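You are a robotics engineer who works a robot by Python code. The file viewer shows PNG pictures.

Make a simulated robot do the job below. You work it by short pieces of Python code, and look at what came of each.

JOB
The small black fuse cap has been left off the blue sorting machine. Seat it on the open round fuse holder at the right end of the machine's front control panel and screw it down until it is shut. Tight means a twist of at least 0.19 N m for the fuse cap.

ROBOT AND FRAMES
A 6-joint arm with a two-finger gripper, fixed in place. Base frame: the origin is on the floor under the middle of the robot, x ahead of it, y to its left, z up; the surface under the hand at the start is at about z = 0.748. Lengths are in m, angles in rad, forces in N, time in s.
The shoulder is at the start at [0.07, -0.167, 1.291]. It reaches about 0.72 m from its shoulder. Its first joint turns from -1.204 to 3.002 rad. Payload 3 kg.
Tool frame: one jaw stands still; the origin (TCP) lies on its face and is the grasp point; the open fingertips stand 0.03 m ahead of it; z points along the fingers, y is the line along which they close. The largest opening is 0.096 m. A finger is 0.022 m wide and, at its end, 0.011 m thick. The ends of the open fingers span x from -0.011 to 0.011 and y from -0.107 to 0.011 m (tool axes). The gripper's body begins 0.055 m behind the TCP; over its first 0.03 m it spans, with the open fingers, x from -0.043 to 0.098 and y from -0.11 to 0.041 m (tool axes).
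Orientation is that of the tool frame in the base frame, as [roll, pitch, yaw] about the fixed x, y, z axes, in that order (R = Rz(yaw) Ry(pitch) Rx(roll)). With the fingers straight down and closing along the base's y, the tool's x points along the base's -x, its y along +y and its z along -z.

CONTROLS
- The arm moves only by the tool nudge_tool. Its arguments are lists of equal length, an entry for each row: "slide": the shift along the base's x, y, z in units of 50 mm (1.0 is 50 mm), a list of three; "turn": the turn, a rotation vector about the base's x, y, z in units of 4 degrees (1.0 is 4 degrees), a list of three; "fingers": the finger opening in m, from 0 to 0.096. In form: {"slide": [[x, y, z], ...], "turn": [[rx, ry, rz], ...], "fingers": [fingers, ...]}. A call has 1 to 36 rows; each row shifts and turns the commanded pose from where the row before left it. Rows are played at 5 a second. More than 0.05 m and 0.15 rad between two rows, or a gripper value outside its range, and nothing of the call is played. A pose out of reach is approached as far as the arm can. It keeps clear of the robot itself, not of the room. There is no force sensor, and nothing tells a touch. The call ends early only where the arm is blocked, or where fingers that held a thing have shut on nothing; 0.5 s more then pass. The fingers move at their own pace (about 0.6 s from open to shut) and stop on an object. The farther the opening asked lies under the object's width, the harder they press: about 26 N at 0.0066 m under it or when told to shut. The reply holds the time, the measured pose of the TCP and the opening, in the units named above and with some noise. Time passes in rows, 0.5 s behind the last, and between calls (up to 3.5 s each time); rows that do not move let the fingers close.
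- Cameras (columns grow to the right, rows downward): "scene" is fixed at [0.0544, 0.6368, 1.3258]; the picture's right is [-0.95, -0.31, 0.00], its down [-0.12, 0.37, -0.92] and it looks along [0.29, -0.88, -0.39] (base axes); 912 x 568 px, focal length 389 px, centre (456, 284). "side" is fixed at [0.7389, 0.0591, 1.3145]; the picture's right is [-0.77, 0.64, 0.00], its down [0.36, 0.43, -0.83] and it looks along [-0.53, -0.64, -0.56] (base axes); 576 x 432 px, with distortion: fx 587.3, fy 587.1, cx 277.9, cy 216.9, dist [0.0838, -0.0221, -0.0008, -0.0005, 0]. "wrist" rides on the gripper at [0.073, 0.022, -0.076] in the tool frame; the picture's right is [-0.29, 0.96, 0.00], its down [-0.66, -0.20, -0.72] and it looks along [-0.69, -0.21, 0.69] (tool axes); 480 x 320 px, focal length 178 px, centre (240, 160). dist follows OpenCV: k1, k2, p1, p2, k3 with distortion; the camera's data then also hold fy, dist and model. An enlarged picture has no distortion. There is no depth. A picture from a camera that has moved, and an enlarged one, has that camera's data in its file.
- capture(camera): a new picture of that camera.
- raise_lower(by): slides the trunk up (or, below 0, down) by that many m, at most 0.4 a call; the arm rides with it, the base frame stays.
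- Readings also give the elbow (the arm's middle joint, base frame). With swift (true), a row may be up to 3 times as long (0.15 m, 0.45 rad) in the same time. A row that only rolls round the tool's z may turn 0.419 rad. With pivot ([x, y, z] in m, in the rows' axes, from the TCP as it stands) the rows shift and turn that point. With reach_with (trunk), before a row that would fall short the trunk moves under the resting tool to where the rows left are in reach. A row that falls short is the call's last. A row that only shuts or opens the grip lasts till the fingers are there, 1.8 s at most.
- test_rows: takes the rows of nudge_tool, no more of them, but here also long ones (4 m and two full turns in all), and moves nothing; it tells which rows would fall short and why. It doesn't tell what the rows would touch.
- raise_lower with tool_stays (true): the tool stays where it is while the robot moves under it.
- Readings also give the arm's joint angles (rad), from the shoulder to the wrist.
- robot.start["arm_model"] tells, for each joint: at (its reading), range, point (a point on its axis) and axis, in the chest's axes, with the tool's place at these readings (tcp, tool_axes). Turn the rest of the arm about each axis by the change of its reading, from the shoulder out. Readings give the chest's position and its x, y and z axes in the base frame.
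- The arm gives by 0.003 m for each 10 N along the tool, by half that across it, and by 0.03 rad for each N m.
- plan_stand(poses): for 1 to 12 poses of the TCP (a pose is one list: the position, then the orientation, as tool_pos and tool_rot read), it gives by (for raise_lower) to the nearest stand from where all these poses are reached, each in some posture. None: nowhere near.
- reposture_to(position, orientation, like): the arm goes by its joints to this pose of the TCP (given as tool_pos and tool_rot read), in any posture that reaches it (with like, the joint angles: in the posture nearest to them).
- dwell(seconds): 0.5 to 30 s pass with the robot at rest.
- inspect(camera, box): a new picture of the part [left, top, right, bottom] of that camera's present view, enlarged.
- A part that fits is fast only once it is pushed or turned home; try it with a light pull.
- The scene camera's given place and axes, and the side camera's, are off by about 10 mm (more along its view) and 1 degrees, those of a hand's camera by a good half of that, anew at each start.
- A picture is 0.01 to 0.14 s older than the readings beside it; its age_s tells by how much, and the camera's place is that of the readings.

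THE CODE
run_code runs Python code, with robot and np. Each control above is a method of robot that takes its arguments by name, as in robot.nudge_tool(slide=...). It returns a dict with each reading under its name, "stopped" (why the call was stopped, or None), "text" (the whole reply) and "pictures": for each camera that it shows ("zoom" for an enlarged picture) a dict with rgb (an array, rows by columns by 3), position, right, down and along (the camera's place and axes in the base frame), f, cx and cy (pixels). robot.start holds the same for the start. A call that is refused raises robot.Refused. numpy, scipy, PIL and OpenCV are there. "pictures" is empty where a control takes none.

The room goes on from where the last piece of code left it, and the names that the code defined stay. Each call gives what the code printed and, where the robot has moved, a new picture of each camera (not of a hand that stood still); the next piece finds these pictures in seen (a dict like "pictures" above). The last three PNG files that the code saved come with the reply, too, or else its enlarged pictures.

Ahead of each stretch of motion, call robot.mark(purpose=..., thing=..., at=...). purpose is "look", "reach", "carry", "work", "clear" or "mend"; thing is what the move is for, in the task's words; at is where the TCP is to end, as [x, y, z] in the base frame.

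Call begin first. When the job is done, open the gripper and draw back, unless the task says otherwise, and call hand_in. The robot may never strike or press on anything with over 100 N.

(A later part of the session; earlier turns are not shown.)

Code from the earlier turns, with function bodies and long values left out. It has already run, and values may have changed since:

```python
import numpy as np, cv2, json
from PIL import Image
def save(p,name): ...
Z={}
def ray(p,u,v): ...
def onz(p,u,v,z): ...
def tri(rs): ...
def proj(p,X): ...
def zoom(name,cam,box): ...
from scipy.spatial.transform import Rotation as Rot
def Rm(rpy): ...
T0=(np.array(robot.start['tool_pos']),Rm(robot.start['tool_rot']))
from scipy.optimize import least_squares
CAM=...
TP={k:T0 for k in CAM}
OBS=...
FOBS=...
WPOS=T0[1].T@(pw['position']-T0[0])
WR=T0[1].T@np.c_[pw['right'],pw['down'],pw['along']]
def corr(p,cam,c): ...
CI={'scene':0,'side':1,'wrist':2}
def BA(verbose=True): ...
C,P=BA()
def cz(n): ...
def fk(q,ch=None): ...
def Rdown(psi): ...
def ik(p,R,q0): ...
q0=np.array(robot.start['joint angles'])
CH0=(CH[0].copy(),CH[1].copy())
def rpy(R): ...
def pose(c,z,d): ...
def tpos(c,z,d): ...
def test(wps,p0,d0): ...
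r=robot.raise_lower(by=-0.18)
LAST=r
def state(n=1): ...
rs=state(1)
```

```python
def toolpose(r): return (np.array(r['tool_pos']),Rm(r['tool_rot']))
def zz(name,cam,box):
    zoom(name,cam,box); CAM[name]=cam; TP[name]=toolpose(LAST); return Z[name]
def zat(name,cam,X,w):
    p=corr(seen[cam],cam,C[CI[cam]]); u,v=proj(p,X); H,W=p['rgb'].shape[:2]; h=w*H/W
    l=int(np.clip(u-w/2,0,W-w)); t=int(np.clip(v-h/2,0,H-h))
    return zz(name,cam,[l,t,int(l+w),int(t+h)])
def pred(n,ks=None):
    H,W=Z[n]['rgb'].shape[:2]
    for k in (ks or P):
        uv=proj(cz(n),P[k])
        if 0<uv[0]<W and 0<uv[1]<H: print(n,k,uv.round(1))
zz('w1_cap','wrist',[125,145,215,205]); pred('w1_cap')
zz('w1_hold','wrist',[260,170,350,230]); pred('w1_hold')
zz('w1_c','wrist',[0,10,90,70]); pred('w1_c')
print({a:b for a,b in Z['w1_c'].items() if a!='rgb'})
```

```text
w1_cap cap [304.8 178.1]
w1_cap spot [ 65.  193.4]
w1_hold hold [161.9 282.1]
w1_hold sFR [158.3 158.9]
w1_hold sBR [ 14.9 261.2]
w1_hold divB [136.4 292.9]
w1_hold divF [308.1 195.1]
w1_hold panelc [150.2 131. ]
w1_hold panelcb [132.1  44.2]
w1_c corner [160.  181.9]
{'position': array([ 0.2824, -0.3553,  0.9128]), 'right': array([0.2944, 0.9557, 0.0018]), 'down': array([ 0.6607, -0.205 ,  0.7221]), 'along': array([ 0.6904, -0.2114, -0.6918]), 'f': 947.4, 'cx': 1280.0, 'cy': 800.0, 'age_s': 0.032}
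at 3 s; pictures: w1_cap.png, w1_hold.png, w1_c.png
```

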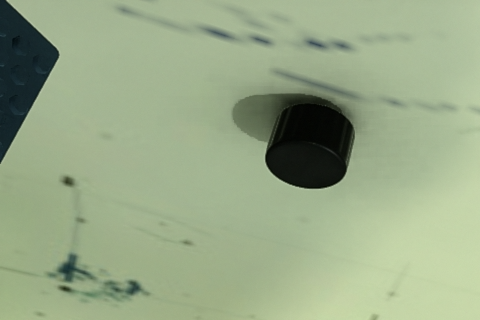

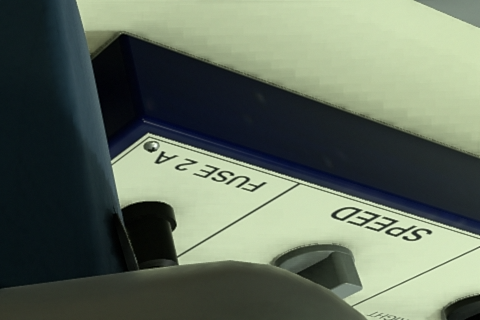

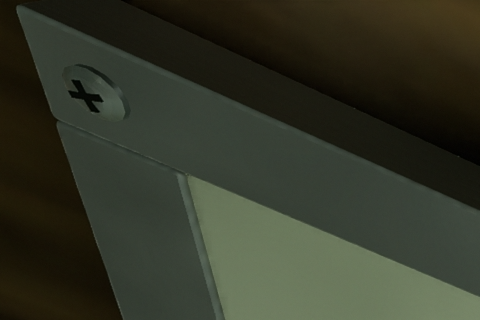

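```python
zz('sd1_f','side',[210,230,310,305])
zz('sc1_f','scene',[405,265,525,340])
def predf(n,w):
    for x in (-.011,.011):
        for y in (0,-w):
            print(n,x,y,proj(cz(n),TP[n][0]+TP[n][1]@np.array([x,y,.03])).round(1))
predf('sd1_f',.0958);predf('sc1_f',.0958)
```

```text
sd1_f -0.011 0 [378.4 393.8]
sd1_f -0.011 -0.0958 [122.9 188.6]
sd1_f 0.011 0 [453.6 351.6]
sd1_f 0.011 -0.0958 [196.1 152.4]
sc1_f -0.011 0 [415.4 345.3]
sc1_f -0.011 -0.0958 [483.  248.9]
sc1_f 0.011 0 [469.3 352.7]
sc1_f 0.011 -0.0958 [533.6 255.3]
at 3 s; pictures: sd1_f.png, sc1_f.png
```

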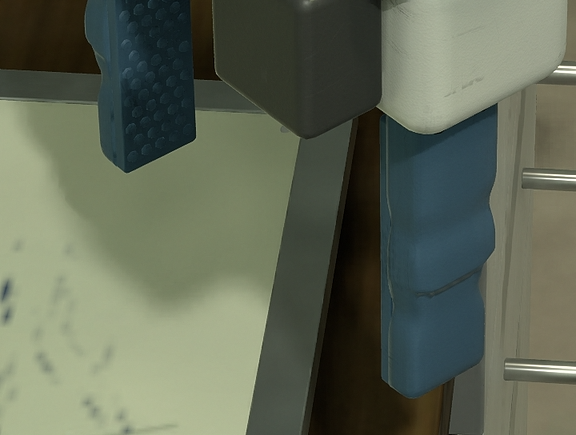

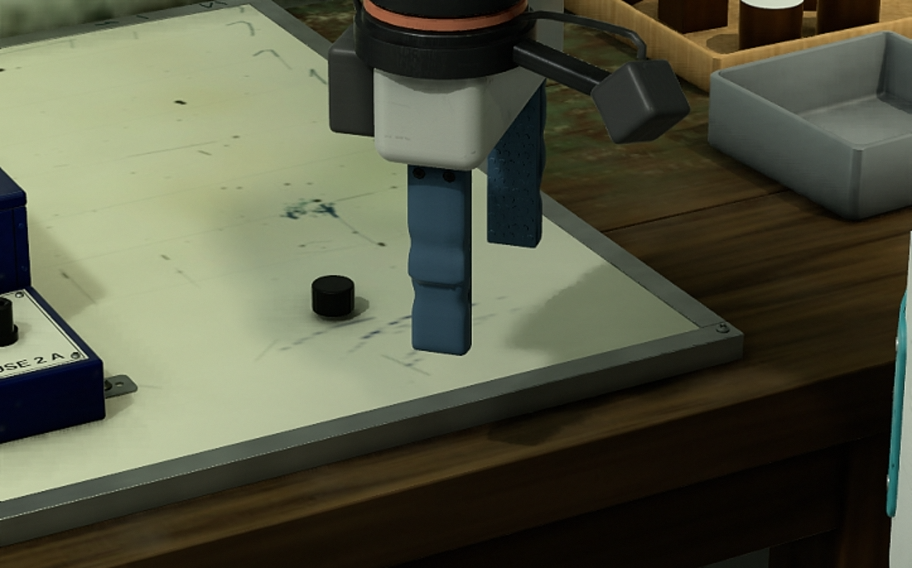

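```python
OBS['cap'].append(('w1_cap',306,165)); OBS['spot']+= [('w1_cap',68,181),('sc1_f',382,244)]
OBS['sFR'].append(('w1_hold',151,146)); OBS['divF'].append(('w1_hold',299,183)); OBS['panelc'].append(('w1_hold',143,119)); OBS['panelcb'].append(('w1_hold',124,33))
OBS['corner']+=[('w1_c',187,175),('sc1_f',700,328)]
OBS['cscrew']=[('w1_c',86,97),('sd_mat',511,106),('sc1_f',723,327)]
FOBS+=[('sd1_f',[-.011,-.0958,.03],125,173),('sd1_f',[.011,-.0958,.03],196,139),('sd1_f',[-.011,0,.03],382,380),
       ('sc1_f',[-.011,-.0958,.03],487,242),('sc1_f',[.011,-.0958,.03],536,248),('sc1_f',[.011,0,.03],471,347)]
ST={n:0 for n in CAM}
for n in ['w1_cap','w1_hold','w1_c','sd1_f','sc1_f']: ST[n]=1
PLANES={'mat':['spot','spot2','panelcb'],'panel':['divB','divF']}
STP={0:T0,1:toolpose(LAST)}
def wcam(p,T):
    q=dict(p); q['position']=T[0]+T[1]@WPOS; q['right'],q['down'],q['along']=(T[1]@WR).T; return q
U,_,Vt=np.linalg.svd(WR); WR=U@Vt
def BA(verbose=True):
    names=list(OBS); ns=len(STP)
    X0=[P[k] if k in P else tri([ray(cz(n),u,v) for n,u,v in OBS[k]])[0] for k in names]
    def sig(n): return max(1.0,Z[n]['f']/{'scene':388.6,'side':587.3,'wrist':177.6}[CAM[n]]*0.22)
    def unpack(x):
        C=x[:18].reshape(3,6); D=x[18:18+6*ns].reshape(ns,6); F=x[18+6*ns:21+6*ns]; PP=dict(zip(names,x[21+6*ns:].reshape(-1,3)))
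        S={s:(STP[s][0]+D[i,:3],Rot.from_rotvec(D[i,3:]).as_matrix()@STP[s][1]) for i,s in enumerate(STP)}
        return C,D,F,PP,S
    def res(x,det=False):
        C,D,F,PP,S=unpack(x); r=[];d=[];cache={}
        def cam(n):
            if n not in cache:
                p=Z[n] if CAM[n]!='wrist' else wcam(Z[n],S[ST[n]])
                cache[n]=corr(p,CAM[n],C[CI[CAM[n]]])
            return cache[n]
        for k in names:
            for n,u,v in OBS[k]:
                e=proj(cam(n),PP[k])-[u,v]; r+=list(e/sig(n)); d.append((k,n,e.round(1)))
        for n,pt,u,v in FOBS:
            T=S[ST[n]]; q=np.array(pt)+[np.sign(pt[0])*F[0],F[1]*(1 if pt[1]==0 else -1),F[2]]
            e=proj(cam(n),T[0]+T[1]@q)-[u,v]; r+=list(e/(sig(n)*1.5)); d.append((pt,n,e.round(1)))
        for i,s in enumerate([1,1,.6]):
            r+=list(C[i,:3]/(np.array([.008,.008,.016])*s))+list(C[i,3:]/(.014*s))
        r+=list((D/np.array([.0004]*3+[.0012]*3)).ravel())+list(F/.0006)
        for pl,ks in PLANES.items():
            z=np.array([PP[k][2] for k in ks]); r+=list((z-z.mean())/.0005)
        return d if det else np.array(r)
    s=least_squares(res,np.r_[C.ravel(),np.zeros(6*ns+3),np.ravel(X0)],x_scale=.01,loss='soft_l1',f_scale=2)
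    C2,D,F,PP,S=unpack(s.x)
    cov=np.linalg.inv(s.jac.T@s.jac); sd=np.sqrt(np.diag(cov)); o=21+6*ns
    if verbose:
        print(C2.round(4)); print(D.round(4)); print('F',F.round(4))
        for i,k in enumerate(names): print(k,PP[k].round(4),sd[o+3*i:o+3+3*i].round(4))
        for d in res(s.x,True):
            if np.abs(d[2]).max()>2: print(d)
        print(s.cost)
    return C2,PP,S
def cz(n):
    p=Z[n]
    if CAM[n]=='wrist' and 'S' in globals() and ST.get(n) in S: p=wcam(p,S[ST[n]])
    return corr(p,CAM[n],C[CI[CAM[n]]])
np.set_printoptions(suppress=True)
C,P,S=BA()
```

```text
[[ 0.0041 -0.0042  0.0047  0.0041  0.0045  0.0087]
 [ 0.0098 -0.0024 -0.0034 -0.0024 -0.0014  0.0015]
 [-0.0026  0.0051  0.0056 -0.0131 -0.0025  0.0068]]
[[ 0.0003  0.0001 -0.0001 -0.     -0.0006 -0.0002]
 [-0.0003 -0.0001  0.0001 -0.0002  0.0004  0.    ]]
F [-0.0002  0.0011  0.0001]
cap [ 0.4382 -0.4817  0.774 ] [0.0006 0.0006 0.0009]
hold [ 0.5442 -0.3647  0.8033] [0.0008 0.0008 0.0011]
sFR [ 0.5078 -0.3589  0.7877] [0.0008 0.0007 0.001 ]
sBR [ 0.5537 -0.405   0.7876] [0.0009 0.0011 0.0013]
spot [ 0.4405 -0.5585  0.7595] [0.0007 0.0009 0.001 ]
corner [ 0.2795 -0.5138  0.76  ] [0.0006 0.001  0.0012]
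fscrew [ 0.4367 -0.6801  0.7618] [0.0009 0.0017 0.0014]
spot2 [ 0.5962 -0.6979  0.7598] [0.0012 0.0016 0.0011]
led [ 0.6554 -0.4637  0.8342] [0.0012 0.0016 0.0015]
divB [ 0.5898 -0.3739  0.7868] [0.001  0.001  0.0012]
divF [ 0.5398 -0.3231  0.7872] [0.0009 0.0008 0.0011]
bodyc [ 0.5544 -0.4178  0.8299] [0.0009 0.0012 0.0013]
panelc [ 0.4962 -0.3593  0.7867] [0.0008 0.0007 0.001 ]
panelcb [ 0.4964 -0.3593  0.76  ] [0.0008 0.0007 0.001 ]
cscrew [ 0.2696 -0.5145  0.762 ] [0.0007 0.0012 0.0012]
14.086347537117192
at 3 s; pictures: none, as the robot has not moved
```

```python
CMD=[np.array([0.3548,-0.3778,0.8368]),Rm([3.14,-0.001,-3.141]),0.096]
def play(poses,fing,**kw):
    global LAST
    sl=[];tu=[];p,R=CMD[0],CMD[1]
    for pp,RR in poses:
        sl.append([float(v) for v in (pp-p)/.05]); tu.append([float(v) for v in np.degrees(Rot.from_matrix(RR@R.T).as_rotvec())/4]); p,R=pp,RR
    r=robot.nudge_tool(slide=sl,turn=tu,fingers=[float(f) for f in fing],**kw)
    CMD[0],CMD[1],CMD[2]=np.array(p),R,fing[-1]; LAST=r
    print(r['text']); err(r); return r
def err(r):
    T=toolpose(r); e=(T[0]-CMD[0],Rot.from_matrix(T[1]@CMD[1].T).as_rotvec())
    print('stopped',r['stopped'],'pos err mm',(e[0]*1e3).round(1),'rot err mrad',(e[1]*1e3).round(1),'w',r['gripper_width']); return e
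def ss(n): 
    t=np.arange(1,n+1)/n; return 3*t*t-2*t**3
def line(p1,R1,n,f1=None):
    p0,R0,f0=CMD; f1=f0 if f1 is None else f1
    rv=Rot.from_matrix(R1@R0.T).as_rotvec()
    return [(p0+(np.array(p1)-p0)*s,Rot.from_rotvec(rv*s).as_matrix()@R0) for s in ss(n)],[f0+(f1-f0)*s for s in ss(n)]
R90=Rdown(np.pi/2)
tgt=np.r_[P['cap'][:2],0.822]+R90@[0,0.0145,0]
robot.mark(purpose='reach',thing='fuse cap',at=[float(v) for v in tgt])
ps,fs=line(tgt,R90,17,0.034)
fs=list(np.linspace(0.09,0.034,12))+[0.034]*5
r=play(ps,fs)
```

```text
time: 6.8
tool_pos: [0.423, -0.4804, 0.8209]
tool_rot: [3.14, 0.005, -1.575]
gripper_width: 0.0343
joint angles: [0.524, 0.763, 0.0, 1.253, 0.675, -1.854, -1.794]
elbow: [0.1883, -0.3495, 0.96]
joints allow a turn about the tool's z of: [4.712, -1.222]
trunk travel left (down, up): [-0.689, 0.251]
chest position: [0.001, -0.0027, 1.1114]
chest axes: [[1.0, 0.0, -0.0007], [0.0, 1.0, 0.0026], [0.0007, -0.0026, 1.0]]
stopped None pos err mm [-0.7  1.3 -1.1] rot err mrad [ 5.   1.6 -4.2] w 0.0343
at 7 s; pictures: scene, wrist, side
```

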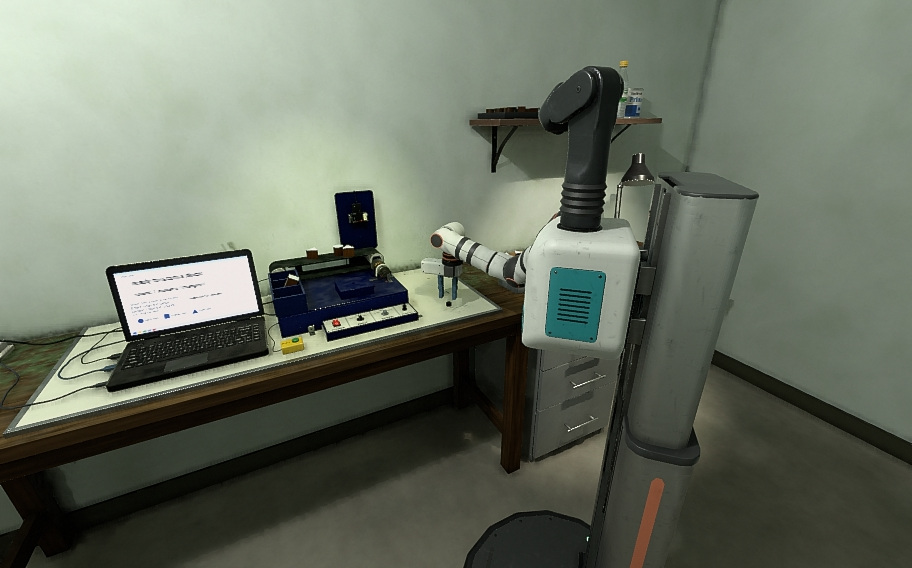

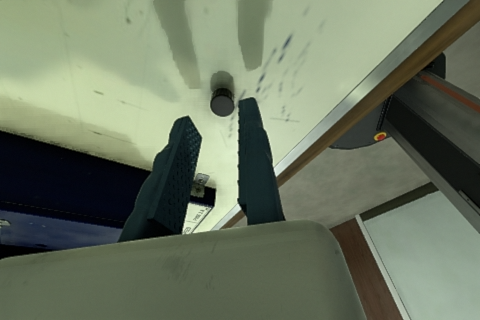

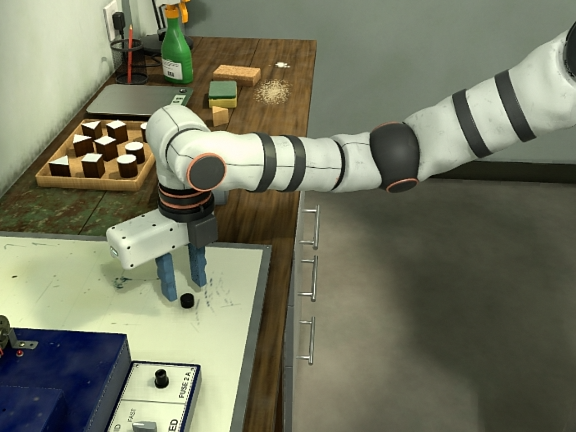

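```python
STP[2]=toolpose(LAST)
zz('w2_cap','wrist',[170,75,270,142]); zz('sd2','side',[140,255,236,327]); zz('sc2','scene',[400,270,496,330])
for n in ['w2_cap','sd2','sc2']:
    ST[n]=2; pred(n); predf(n,.0343)
```

```text
w2_cap cap [256.8 143.1]
w2_cap -0.011 0 [373.9 244.6]
w2_cap -0.011 -0.0343 [168.2 297.4]
w2_cap 0.011 0 [329.8 115.9]
w2_cap 0.011 -0.0343 [100.7 183.3]
sd2 cap [281.4 257.1]
sd2 spot [107.7 143.7]
sd2 -0.011 0 [361.9 199.8]
sd2 -0.011 -0.0343 [231.5 265.5]
sd2 0.011 0 [308.9 151.7]
sd2 0.011 -0.0343 [179.6 215.2]
sc2 cap [463.  307.6]
sc2 hold [ 43.8 331.5]
sc2 sFR [140.7 395.9]
sc2 sBR [ 70.8 320.8]
sc2 spot [524.  257.8]
sc2 fscrew [625.9 133.9]
sc2 spot2 [272.2  80.2]
sc2 divF [  4.6 432. ]
sc2 bodyc [ 77.7 192.8]
sc2 panelc [174.1 402.9]
sc2 panelcb [176.8 475.1]
sc2 -0.011 0 [492.3 283.3]
sc2 -0.011 -0.0343 [399.3 271.2]
sc2 0.011 0 [512.2 258.5]
sc2 0.011 -0.0343 [420.5 246.8]
at 7 s; pictures: w2_cap.png, sd2.png, sc2.png
```

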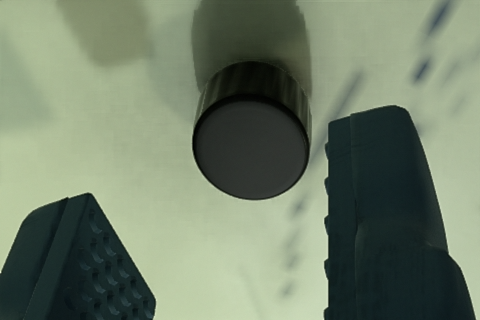

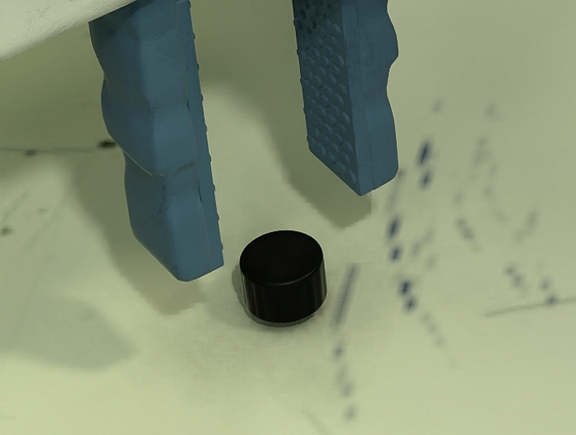

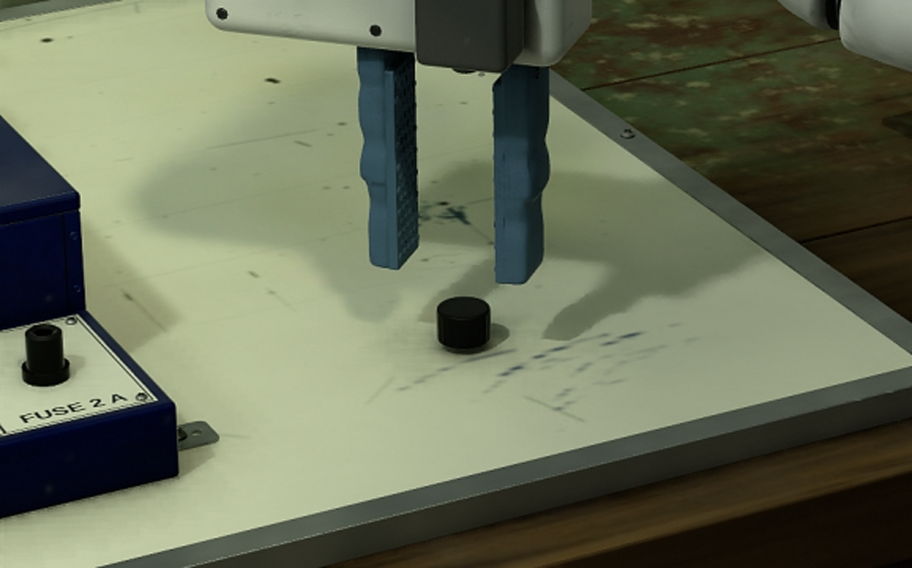

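```python
OBS['cap']+=[('w2_cap',251,149)]
w=-.0343
FOBS+=[('w2_cap',[.011,0,.03],329,121),('w2_cap',[.011,w,.03],91,192),('w2_cap',[-.011,w,.03],156,300),
 ('sd2',[-.011,0,.03],361,196),('sd2',[.011,0,.03],309,149),('sd2',[-.011,w,.03],223,266),
 ('sc2',[-.011,0,.03],496,282),('sc2',[-.011,w,.03],398,270),('sc2',[.011,w,.03],418,246)]
C,P,S=BA()
def circ(c,r,z,n=90):
    a=np.linspace(0,2*np.pi,n,endpoint=False); return np.c_[c[0]+r*np.cos(a),c[1]+r*np.sin(a),np.full(n,z)]
def projN(p,X):
    X=X-p['position']; d=X@p['along']; return np.c_[p['cx']+p['f']*(X@p['right'])/d,p['cy']+p['f']*(X@p['down'])/d]
def outline(n,uv,th=60):
    g=cv2.cvtColor(np.asarray(Z[n]['rgb']).astype(np.uint8),cv2.COLOR_RGB2GRAY)
    m=(g<th).astype(np.uint8); m=cv2.morphologyEx(m,cv2.MORPH_CLOSE,np.ones((5,5)))
    cs,_=cv2.findContours(m,cv2.RETR_EXTERNAL,cv2.CHAIN_APPROX_NONE)
    cs,_=cv2.findContours(m,cv2.RETR_LIST,cv2.CHAIN_APPROX_NONE)
    c=min([c for c in cs if cv2.pointPolygonTest(c,tuple(map(float,uv)),False)>=0 and cv2.contourArea(c)>300],key=cv2.contourArea)
    return c[:,0].astype(float)+0.5
def sdist(poly,pts):
    h=cv2.convexHull(poly.astype(np.float32)); h=h[:,0].astype(float)
    from scipy.spatial import ConvexHull
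    E=ConvexHull(poly).equations
    return (pts@E[:,:2].T+E[:,2]).max(1)
ol={n:outline(n,proj(cz(n),P['cap']),th) for n,th in [('side_cap',55),('sc2',50),('w_cap',65),('w1_cap',55)]}
def f(x):
    X=np.r_[circ(x[:2],x[2],x[3]),circ(x[:2],x[2],x[4])]
    return np.concatenate([sdist(projN(cz(n),X),o)+0.5 for n,o in ol.items()])
s=least_squares(f,[*P['cap'][:2],.01,.774,.761],x_scale=.001,loss='soft_l1'); print('cap',s.x.round(4),np.std(s.fun))
for n,o in ol.items():
    s=least_squares(lambda x:sdist(projN(cz(n),np.r_[circ(x[:2],x[2],P['cap'][2]),circ(x[:2],x[2],P['cap'][2]-x[3])]),o)+.5,[*P['cap'][:2],.01,.013],x_scale=.001,loss='soft_l1'); print(n,s.x.round(4))
def bright(n,out,box=None,k=3,g=0.5):
    a=np.asarray(Z[n]['rgb']).astype(float)/255
    if box: a=a[box[1]:box[3],box[0]:box[2]]
    im=Image.fromarray((a**g*255).astype(np.uint8)); im=im.resize((im.width*k,im.height*k),Image.BICUBIC); im.save(out); return im
bright('side_hold','a.png',[200,120,360,290],4); bright('sc2','b.png',[410,270,530,370],6); bright('side_cap','c.png',[210,140,360,290],4)
```

```text
[[ 0.0044 -0.0054  0.0065  0.0031  0.0042  0.0092]
 [ 0.0091 -0.0033 -0.0024 -0.0037 -0.0004  0.0009]
 [-0.0029  0.0053  0.0058 -0.0124 -0.0011  0.008 ]]
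[[ 0.0002  0.     -0.0003 -0.0001 -0.0005 -0.0002]
 [-0.0003  0.0002  0.0001 -0.0002  0.0004  0.0001]
 [ 0.0001 -0.0002  0.0002 -0.      0.     -0.    ]]
F [-0.0003  0.0009  0.0001]
cap [ 0.4382 -0.4814  0.7739] [0.0004 0.0004 0.0007]
hold [ 0.5439 -0.3645  0.8035] [0.0006 0.0006 0.0009]
sFR [ 0.5075 -0.3587  0.7879] [0.0005 0.0005 0.0008]
sBR [ 0.5534 -0.4047  0.7878] [0.0006 0.001  0.0012]
spot [ 0.4403 -0.5579  0.7595] [0.0005 0.0006 0.0008]
corner [ 0.2797 -0.5132  0.7602] [0.0005 0.0009 0.0011]
fscrew [ 0.4366 -0.6791  0.7618] [0.0007 0.0014 0.0012]
spot2 [ 0.5957 -0.6968  0.7599] [0.0009 0.0012 0.001 ]
led [ 0.655  -0.4633  0.8343] [0.0008 0.0014 0.0014]
divB [ 0.5894 -0.3736  0.787 ] [0.0007 0.0009 0.001 ]
divF [ 0.5395 -0.323   0.7874] [0.0006 0.0006 0.0009]
bodyc [ 0.5541 -0.4175  0.83  ] [0.0007 0.0011 0.0012]
panelc [ 0.4959 -0.3591  0.7869] [0.0005 0.0005 0.0008]
panelcb [ 0.4962 -0.3591  0.7602] [0.0006 0.0005 0.0008]
cscrew [ 0.2699 -0.5138  0.7623] [0.0005 0.0011 0.0012]
17.42928908064262
cap [ 0.4378 -0.4815  0.0092  0.774   0.7608] 1.3197197782451928
side_cap [ 0.4378 -0.4814  0.0091  0.0127]
sc2 [ 0.4379 -0.4815  0.0091  0.0137]
w_cap [ 0.4381 -0.4818  0.0092  0.0125]
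w1_cap [ 0.4381 -0.4816  0.0092  0.0136]
at 7 s; pictures: a.png, b.png, c.png
```

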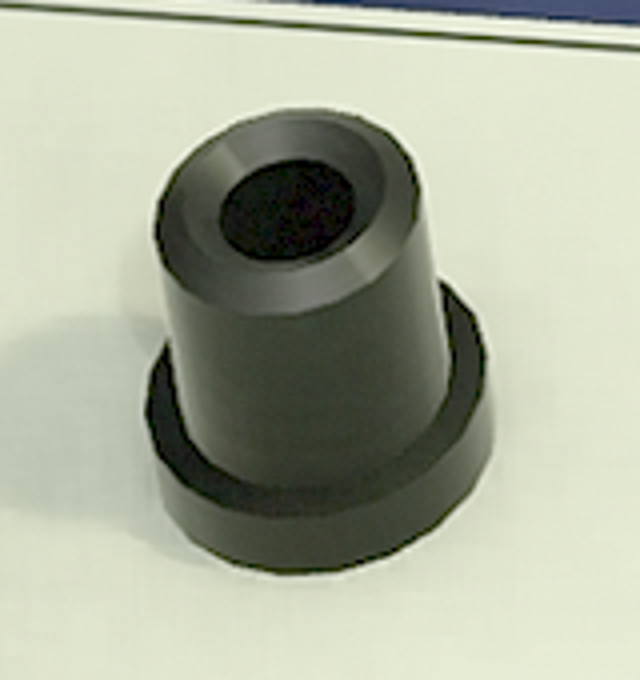

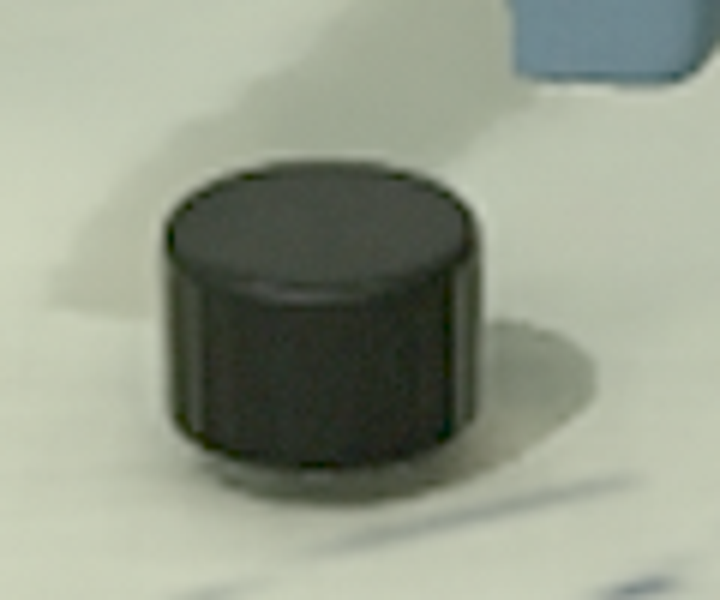

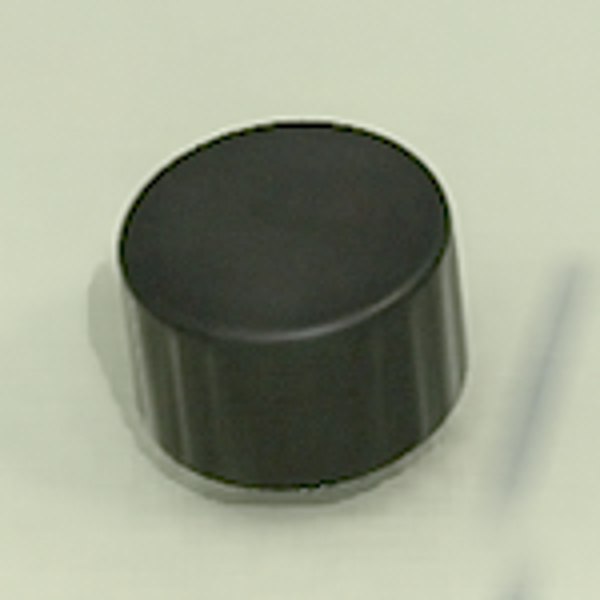

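```python
capc=np.array([0.4380,-0.4815])
off=S[2][0]-CMD[0]; print(off)
tgt=np.r_[capc,0.7945]+R90@[0,0.0112,0]
robot.mark(purpose='reach',thing='fuse cap',at=[float(v) for v in tgt])
Rc=Rot.from_rotvec([-0.004,-0.001,0]).as_matrix()@R90
ps,fs=line(tgt-off*0.8,Rc,6,0.028)
r=play(ps,[0.034,0.034,0.028,0.028,0.028,0.028])
STP[3]=toolpose(LAST)
zz('w3_cap','wrist',[170,75,270,142]); zz('sd3','side',[140,255,236,327]); zz('sc3','scene',[400,270,496,330])
for n in ['w3_cap','sd3','sc3']:
    ST[n]=3; pred(n,['cap']); predf(n,r['gripper_width'])
```

```text
[-0.0006138   0.00109639 -0.00093567]
time: 8.3
tool_pos: [0.4278, -0.4798, 0.7949]
tool_rot: [-3.141, -0.001, -1.576]
gripper_width: 0.0283
joint angles: [0.534, 0.712, 0.0, 1.166, 0.611, -1.78, -1.834]
elbow: [0.1944, -0.337, 0.9546]
joints allow a turn about the tool's z of: [4.712, -1.047]
trunk travel left (down, up): [-0.689, 0.251]
chest position: [0.0011, -0.0028, 1.1114]
chest axes: [[1.0, 0.0, -0.0008], [0.0, 1.0, 0.0027], [0.0008, -0.0027, 1.0]]
stopped None pos err mm [ 0.5  2.6 -0.3] rot err mrad [ 3.   0.4 -5.2] w 0.0283
w3_cap cap [280.  230.2]
w3_cap -0.011 0 [374.  243.8]
w3_cap -0.011 -0.0283 [204.2 287.4]
w3_cap 0.011 0 [330.8 116.7]
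w3_cap 0.011 -0.0283 [141.6 172.2]
sd3 cap [280.3 257.5]
sd3 -0.011 0 [352.  295.9]
sd3 -0.011 -0.0283 [246.1 350.7]
sd3 0.011 0 [299.8 246.2]
sd3 0.011 -0.0283 [194.8 299.2]
sc3 cap [462.9 307.8]
sc3 -0.011 0 [479.6 349.5]
sc3 -0.011 -0.0283 [403.5 338.9]
sc3 0.011 0 [499.6 323.5]
sc3 0.011 -0.0283 [424.5 313.3]
at 8 s; pictures: scene, wrist, side, w3_cap.png, sd3.png, sc3.png
```

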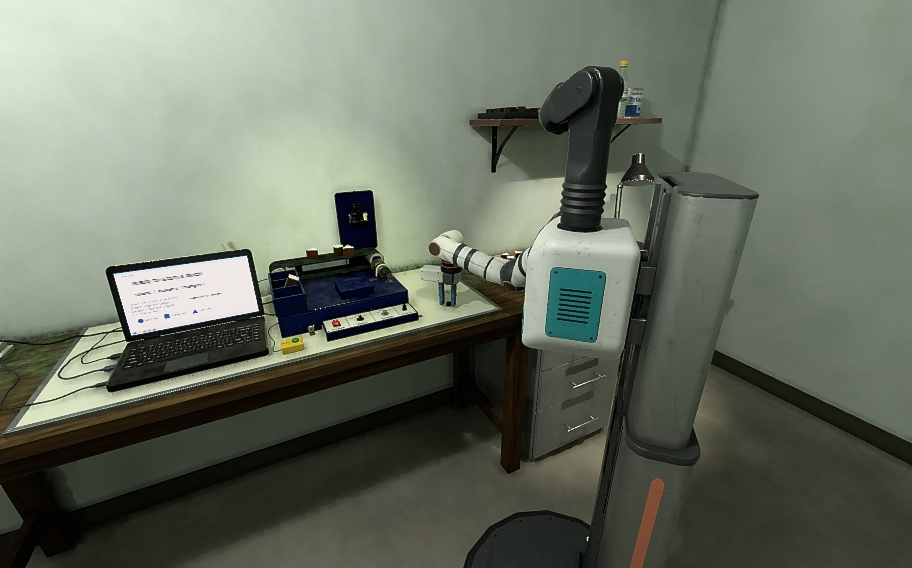

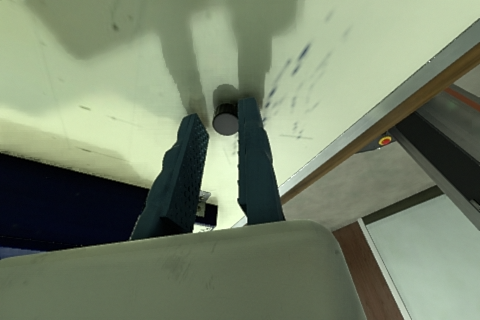

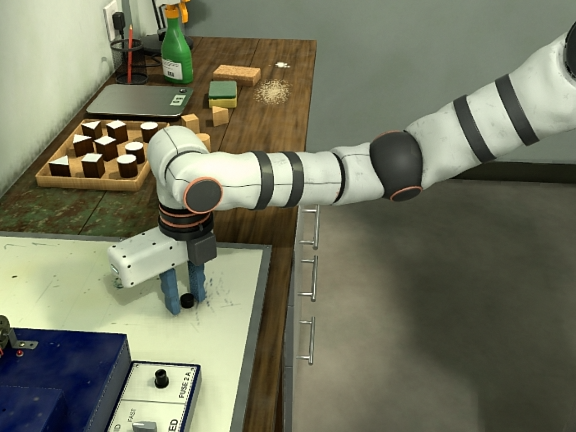

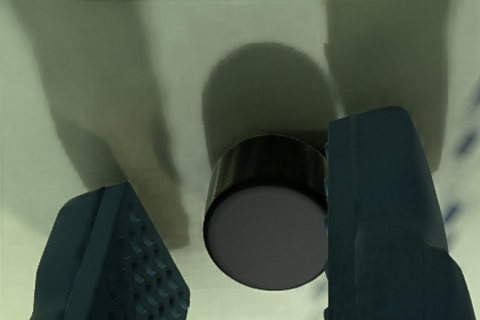

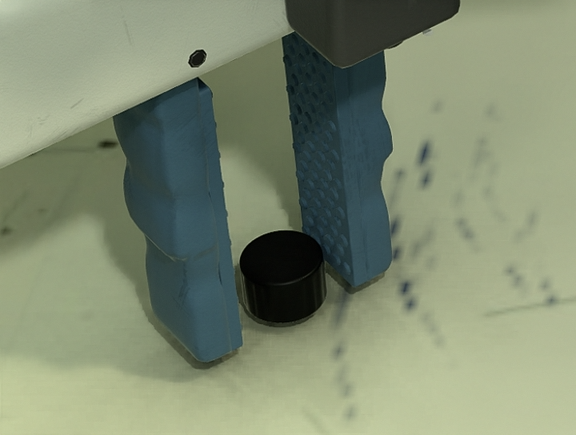

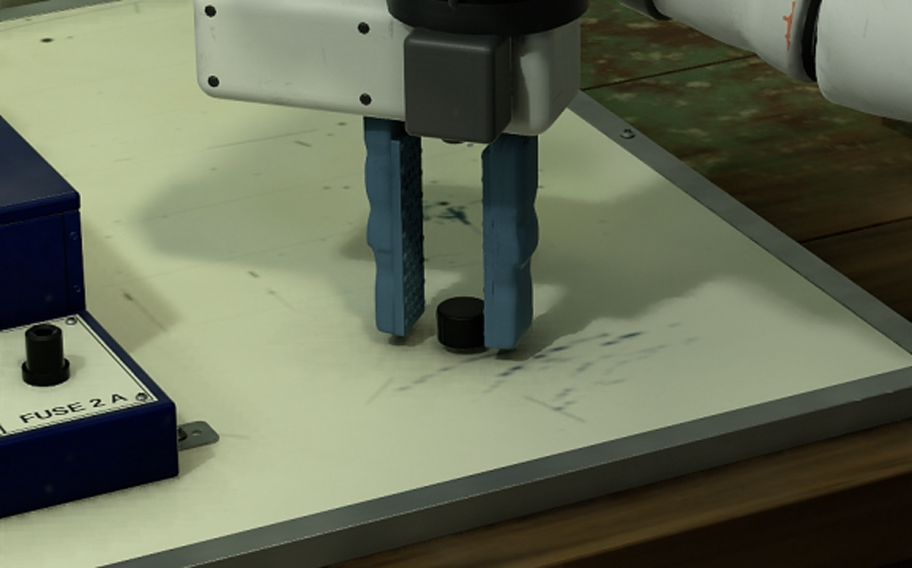

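```python
tgt=CMD[0]+[0.0002,-0.0015,-0.0002]
robot.mark(purpose='reach',thing='fuse cap',at=[0.4282,-0.4814,0.7946])
r=play([(tgt,CMD[1])]*3,[0.028,0.011,0.011])
STP[4]=toolpose(LAST)
zz('w4_cap','wrist',[170,75,270,142]); zz('sd4','side',[140,255,236,327]); zz('sc4','scene',[400,270,496,330])
for n in ['w4_cap','sd4','sc4']:
    ST[n]=4; pred(n,['cap']); predf(n,r['gripper_width'])
```

```text
time: 9.7
tool_pos: [0.4267, -0.484, 0.7951]
tool_rot: [3.141, -0.001, -1.576]
gripper_width: 0.0177
joint angles: [0.545, 0.71, 0.0, 1.145, 0.604, -1.775, -1.847]
elbow: [0.1976, -0.3378, 0.9553]
joints allow a turn about the tool's z of: [4.712, -1.047]
trunk travel left (down, up): [-0.689, 0.251]
chest position: [0.001, -0.0027, 1.1114]
chest axes: [[1.0, 0.0, -0.0007], [0.0, 1.0, 0.0026], [0.0007, -0.0026, 1.0]]
stopped None pos err mm [-0.8 -0.1  0.1] rot err mrad [ 3.   1.6 -5.2] w 0.0177
w4_cap cap [292.4 249.7]
w4_cap -0.011 0 [383.8 238.8]
w4_cap -0.011 -0.0177 [274.6 267. ]
w4_cap 0.011 0 [341.3 109.6]
w4_cap 0.011 -0.0177 [219.1 145.7]
sd4 cap [280.3 257.5]
sd4 -0.011 0 [345.9 283.5]
sd4 -0.011 -0.0177 [280.3 317.4]
sd4 0.011 0 [294.  234.2]
sd4 0.011 -0.0177 [229.  266.9]
sc4 cap [462.9 307.8]
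sc4 -0.011 0 [486.5 344.3]
sc4 -0.011 -0.0177 [438.9 337.8]
sc4 0.011 0 [506.4 318.5]
sc4 0.011 -0.0177 [459.4 312.2]
at 10 s; pictures: scene, wrist, side, w4_cap.png, sd4.png, sc4.png
```

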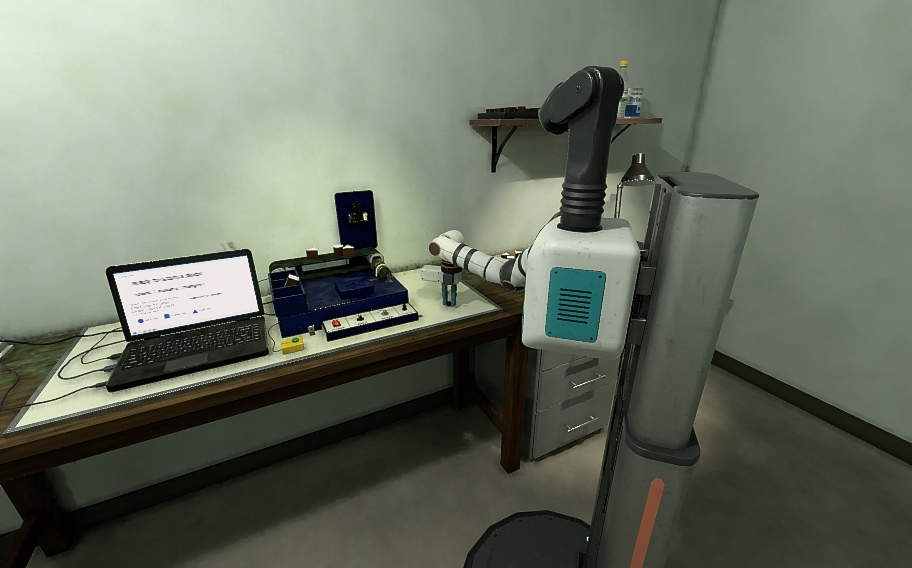

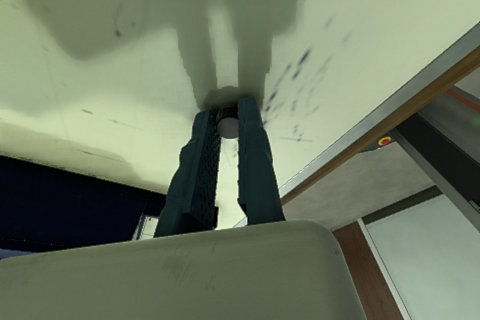

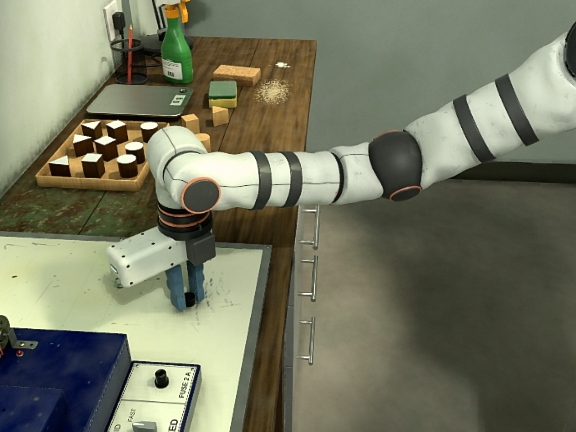

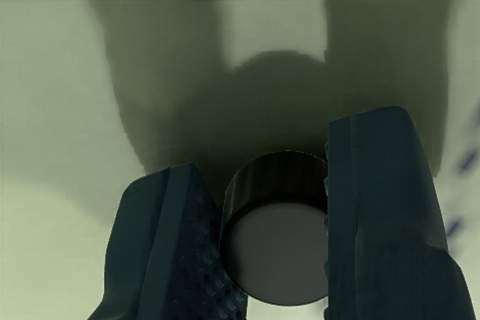

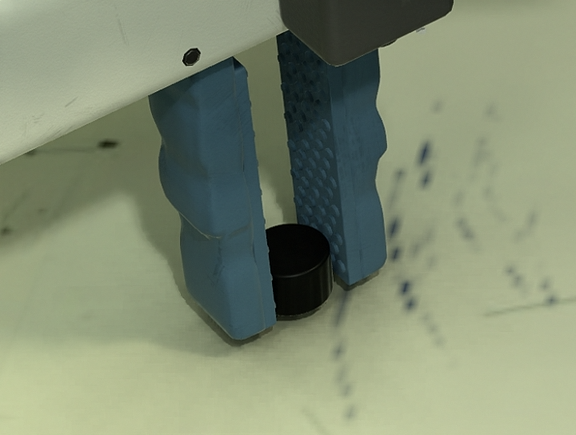

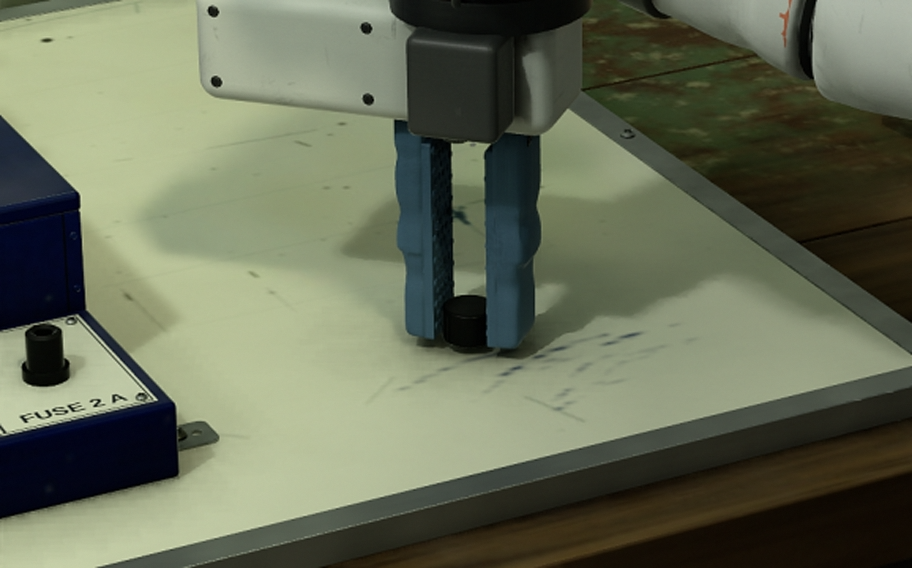

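```python
ps_=[robot.capture(camera='wrist')['pictures']['wrist'] for _ in range(4)]
for p in ps_+[Z['w4_cap'],seen['wrist']]: print(p['position'],p['right'],p['along'])
T=toolpose(LAST); print(T[0]+T[1]@WPOS, T[0]+T[1]@np.array([.073,.022,-.076]))
for n,s_ in [('w_cap',0),('w1_cap',1),('w2_cap',2),('w3_cap',3),('w4_cap',4)]:
    print(n,(STP[s_][1].T@(Z[n]['position']-STP[s_][0])).round(4))
bright('w4_cap','a.png',[180,100,380,320],4); bright('sd4','b.png',[220,190,400,350],4); bright('sc4','c.png',[390,260,550,370],5)
```

```text
[ 0.4057 -0.5555  0.8719] [-0.9545  0.2981  0.0001] [ 0.2155  0.6901 -0.6909]
[ 0.4057 -0.5555  0.8719] [-0.9545  0.2981  0.0001] [ 0.2155  0.6901 -0.6909]
[ 0.4057 -0.5555  0.8719] [-0.9545  0.2981  0.0001] [ 0.2155  0.6901 -0.6909]
[ 0.4057 -0.5555  0.8719] [-0.9545  0.2981  0.0001] [ 0.2155  0.6901 -0.6909]
[ 0.4057 -0.5555  0.8719] [-0.9545  0.2981  0.0001] [ 0.2155  0.6901 -0.6909]
[ 0.4057 -0.5555  0.8719] [-0.9545  0.2981  0.0001] [ 0.2155  0.6901 -0.6909]
[ 0.40280521 -0.55616278  0.87127652] [ 0.40436587 -0.55680872  0.87118599]
w_cap [ 0.0724  0.0236 -0.0761]
w1_cap [ 0.0728  0.0226 -0.0756]
w2_cap [ 0.0713  0.0221 -0.076 ]
w3_cap [ 0.0725  0.0222 -0.0772]
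w4_cap [ 0.0717  0.0207 -0.0767]
at 10 s; pictures: a.png, b.png, c.png
```

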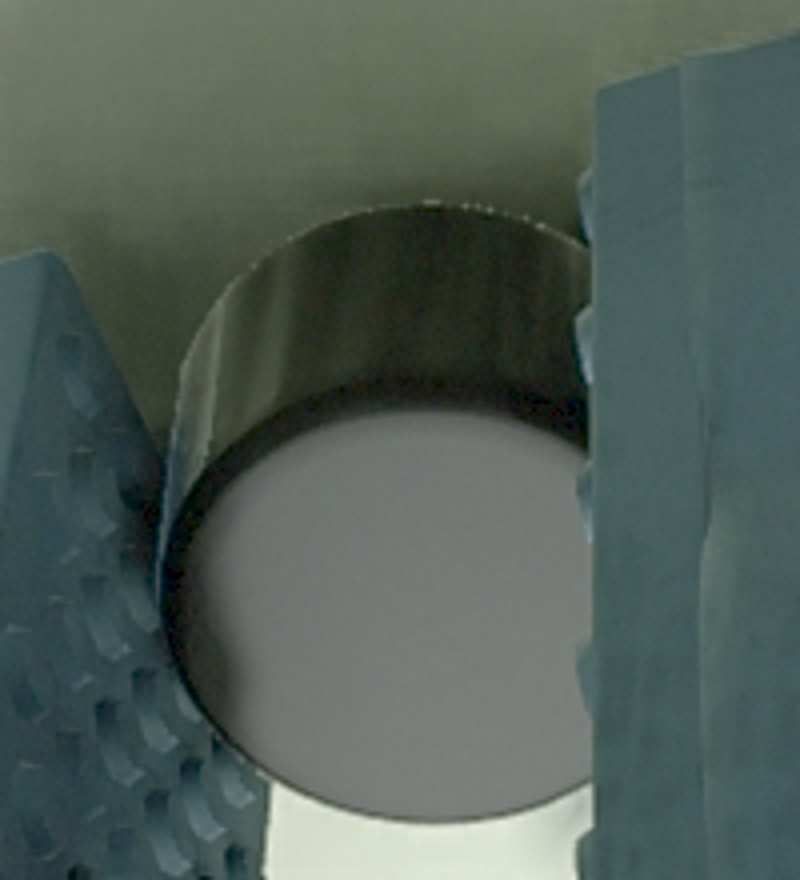

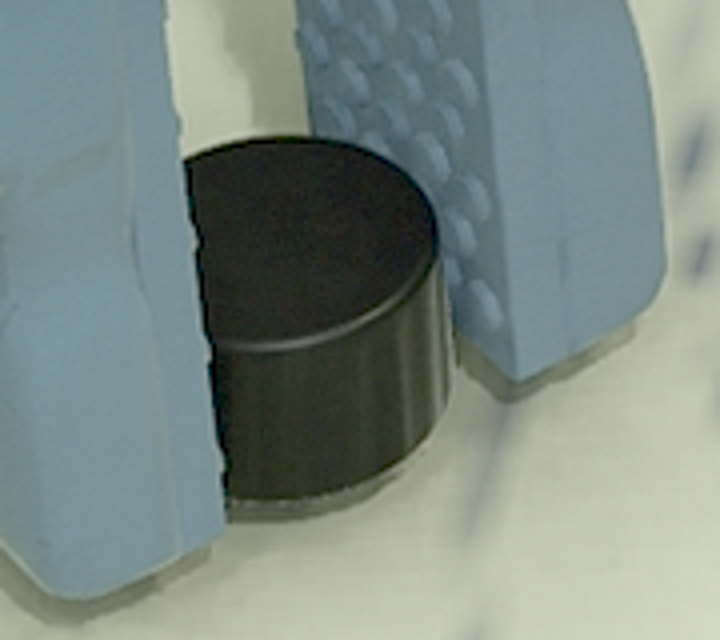

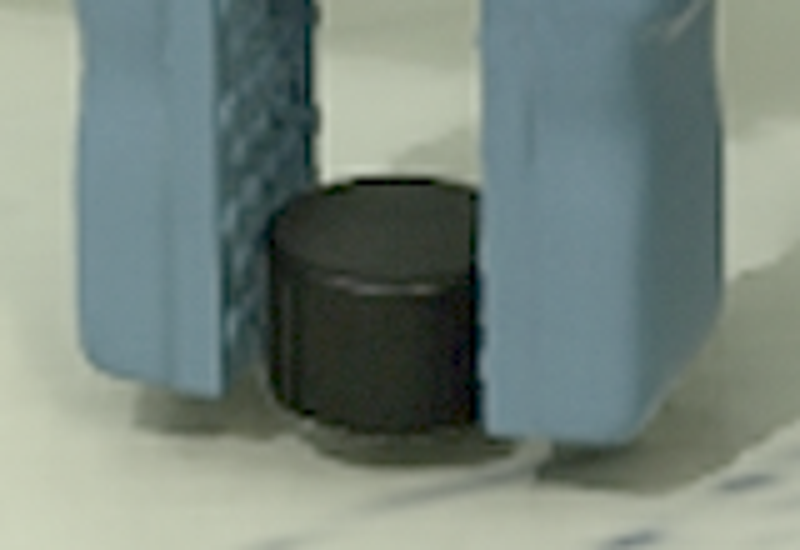

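```python
WPOS_old=WPOS.copy(); WPOS=np.array([.073,.022,-.076])
RAW=dict(STP)
WN={0:'w_cap',1:'w1_cap',2:'w2_cap',3:'w3_cap',4:'w4_cap'}
WR=Rot.from_matrix([RAW[s].__getitem__(1).T@np.c_[Z[n]['right'],Z[n]['down'],Z[n]['along']] for s,n in WN.items()]).mean().as_matrix()
def fromcam(p):
    R=Rot.from_matrix(np.c_[p['right'],p['down'],p['along']]).as_matrix()@WR.T; return (p['position']-R@WPOS,R)
def avg(Ts): return (np.mean([t[0] for t in Ts],0),Rot.from_matrix([t[1] for t in Ts]).mean().as_matrix())
for s_,n in WN.items():
    t=fromcam(Z[n]); print(s_,RAW[s_][0],t[0].round(4),(Rot.from_matrix(t[1]@RAW[s_][1].T).as_rotvec()*1e3).round(1)); STP[s_]=avg([RAW[s_],t])
def centre_fix(n,uv,X,r):
    p=cz(n); q=projN(p,circ(X,r,X[2],360)); e=cv2.fitEllipse(q.astype(np.float32)); return tuple(np.array(uv)+proj(p,X)-np.array(e[0]))
OBS['cap']=[o for o in OBS['cap'] if o[0] not in('w2_cap','w1_cap')]+[(n,*centre_fix(n,uv,P['cap'],.0095)) for n,uv in [('w1_cap',(306,165)),('w2_cap',(251,148.5)),('w3_cap',(270.5,236))]]
OBS['cap4']=[('w4_cap',*centre_fix('w4_cap',(287.5,251.5),P['cap'],.0095)),('sd4',287.5,250.7),('sc4',469,306)]
w=-.0283
FOBS+=[('w3_cap',[.011,w,.03],128,181),('w3_cap',[-.011,w,.03],191,290),
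 ('sd3',[-.011,0,.03],354,289),('sd3',[-.011,w,.03],242,346),('sc3',[-.011,0,.03],485,347),('sc3',[-.011,w,.03],404,336),('sc3',[.011,w,.03],424,311)]
w=-.0177
FOBS+=[('w4_cap',[.011,w,.03],193,162),('sd4',[-.011,0,.03],349,285),('sd4',[-.011,w,.03],276,323),('sc4',[-.011,0,.03],487,347),('sc4',[-.011,w,.03],434,339)]
C,P,S=BA()
CAPT=S[4][1].T@(P['cap4']-S[4][0]); print('cap top in tool',CAPT.round(4)); print({k:v[0].round(4) for k,v in S.items()})
# holder outline
def sd2(p,x,o):
    a=sdist(projN(p,np.r_[circ(x[:2],x[2],x[3]),circ(x[:2],x[2],x[6])]),o)
    b=sdist(projN(p,np.r_[circ(x[:2],x[4],x[5]),circ(x[:2],x[4],x[6])]),o)
    return np.minimum(a,b)+.5
olh={n:outline(n,proj(cz(n),P['hold']-[0,0,.006]),th) for n,th in [('side_hold',95),('sc2',70),('w_hold',75)]}
s=least_squares(lambda x:np.concatenate([sd2(cz(n),x,o) for n,o in olh.items()]),[*P['hold'][:2],.0065,.803,.0085,.791,.787],x_scale=.001,loss='soft_l1'); print('holder',s.x.round(4),np.std(s.fun)); HOLD=s.x
```

```text
0 [ 0.3545 -0.3779  1.0165] [ 0.3552 -0.3763  1.0167] [-0.2 -1.1  0.6]
1 [ 0.3551 -0.3777  0.8371] [ 0.3553 -0.3772  0.8367] [ 0.6  0.4 -2. ]
2 [ 0.423  -0.4804  0.8209] [ 0.4229 -0.4788  0.8208] [-1.4 -0.4 -0.2]
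3 [ 0.4278 -0.4798  0.7949] [ 0.4275 -0.4792  0.7961] [0.3 0.5 1.6]
4 [ 0.4267 -0.484   0.7951] [ 0.4281 -0.4827  0.7959] [ 0.4 -0.5 -0. ]
[[ 0.0038 -0.0048  0.0062  0.0035  0.0045  0.0089]
 [ 0.0095 -0.0024 -0.0028 -0.003  -0.0005  0.001 ]
 [-0.0011  0.0055  0.0058 -0.0131 -0.0008  0.0071]]
[[ 0.0001 -0.0001 -0.0003 -0.0003 -0.0002 -0.0007]
 [-0.0002  0.0004  0.0003 -0.0002  0.0002  0.0007]
 [ 0.0002 -0.0004  0.0002 -0.0001  0.     -0.    ]
 [-0.0001 -0.0004  0.0002 -0.0001 -0.     -0.    ]
 [-0.0001  0.0005 -0.0004  0.0001  0.      0.    ]]
F [-0.0003  0.0009  0.0001]
cap [ 0.4383 -0.4807  0.7742] [0.0003 0.0003 0.0007]
hold [ 0.5441 -0.3639  0.8036] [0.0005 0.0005 0.0008]
sFR [ 0.5077 -0.3581  0.788 ] [0.0005 0.0005 0.0008]
sBR [ 0.5535 -0.4041  0.7878] [0.0005 0.0009 0.0011]
spot [ 0.4405 -0.5574  0.7596] [0.0004 0.0005 0.0008]
corner [ 0.2798 -0.5127  0.7603] [0.0004 0.0009 0.001 ]
fscrew [ 0.4367 -0.6785  0.762 ] [0.0007 0.0013 0.0012]
spot2 [ 0.5959 -0.6963  0.76  ] [0.0008 0.0011 0.0009]
led [ 0.6551 -0.4627  0.8343] [0.0007 0.0014 0.0013]
divB [ 0.5896 -0.3731  0.787 ] [0.0006 0.0008 0.001 ]
divF [ 0.5397 -0.3224  0.7874] [0.0006 0.0006 0.0008]
bodyc [ 0.5543 -0.4169  0.8301] [0.0006 0.001  0.0011]
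panelc [ 0.4961 -0.3586  0.7869] [0.0004 0.0005 0.0008]
panelcb [ 0.4964 -0.3586  0.7603] [0.0005 0.0005 0.0008]
cscrew [ 0.27   -0.5133  0.7624] [0.0004 0.001  0.0011]
cap4 [ 0.4363 -0.4812  0.7747] [0.0003 0.0004 0.0007]
([0.011, -0.0177, 0.03], 'w4_cap', array([ 2.4, -1.2]))
24.450005000729092
cap top in tool [-0.0017 -0.009   0.0204]
{0: array([ 0.355 , -0.3772,  1.0163]), 1: array([ 0.355 , -0.3771,  0.8372]), 2: array([ 0.4232, -0.48  ,  0.8211]), 3: array([ 0.4276, -0.4799,  0.7957]), 4: array([ 0.4273, -0.4828,  0.795 ])}
holder [ 0.5417 -0.3675  0.0083  0.9469  0.0219  0.7592 -0.5443] 27.90638225447567
at 10 s; pictures: none, as the robot has not moved
```

```python
def outline2(n,uv,th,half):
    g=cv2.cvtColor(np.asarray(Z[n]['rgb']).astype(np.uint8),cv2.COLOR_RGB2GRAY)
    m=(g<th).astype(np.uint8); m=cv2.morphologyEx(m,cv2.MORPH_OPEN,np.ones((3,3)))
    cs,_=cv2.findContours(m,cv2.RETR_LIST,cv2.CHAIN_APPROX_NONE)
    c=min([c for c in cs if cv2.pointPolygonTest(c,tuple(map(float,uv)),False)>=0 and cv2.contourArea(c)>300],key=cv2.contourArea)
    c=c[:,0].astype(float)+.5; print(n,len(c),c.min(0),c.max(0)); return c[np.abs(c-uv).max(1)<half]
olh={n:outline2(n,proj(cz(n),P['hold']-[0,0,.006]),th,h) for n,th,h in [('side_hold',95,90),('sc2',80,60),('sc_panel',80,50)]}
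s=least_squares(lambda x:np.concatenate([sd2(cz(n),x,o) for n,o in olh.items()]),[*P['hold'][:2],.0065,.803,.0085,.791,.787],x_scale=.001,loss='soft_l1'); print('holder',s.x.round(4),np.std(s.fun)); HOLD=s.x
def overlay(n,out,rings,ctr,half,k=4,g=.55):
    p=cz(n); u,v=proj(p,ctr); box=[int(max(0,u-half)),int(max(0,v-half)),int(u+half),int(v+half)]
    im=np.array(bright(n,out,box,k,g))
    for X,col in rings:
        for q in (projN(p,X)-box[:2])*k: cv2.circle(im,(int(q[0]),int(q[1])),1,col,-1)
    Image.fromarray(im).save(out); return im
x=HOLD; HR=[(circ(x[:2],x[2],x[3],40),(255,0,0)),(circ(x[:2],x[4],x[5],40),(255,255,0)),(circ(x[:2],x[4],x[6],40),(0,128,255))]
overlay('side_hold','a.png',HR,[*x[:2],.795],80); overlay('sc2','b.png',HR,[*x[:2],.795],44,7); overlay('w_hold','c.png',HR,[*x[:2],.795],44,7);
```

```text
side_hold 353 [236.5 147.5] [322.5 263.5]
sc2 180 [ 22.5 324.5] [ 69.5 386.5]
sc_panel 151 [623.5 221.5] [661.5 270.5]
holder [ 0.5443 -0.3639  0.006   0.8034  0.0078  0.7905  0.7872] 1.2355686555573022
at 10 s; pictures: a.png, b.png, c.png
```

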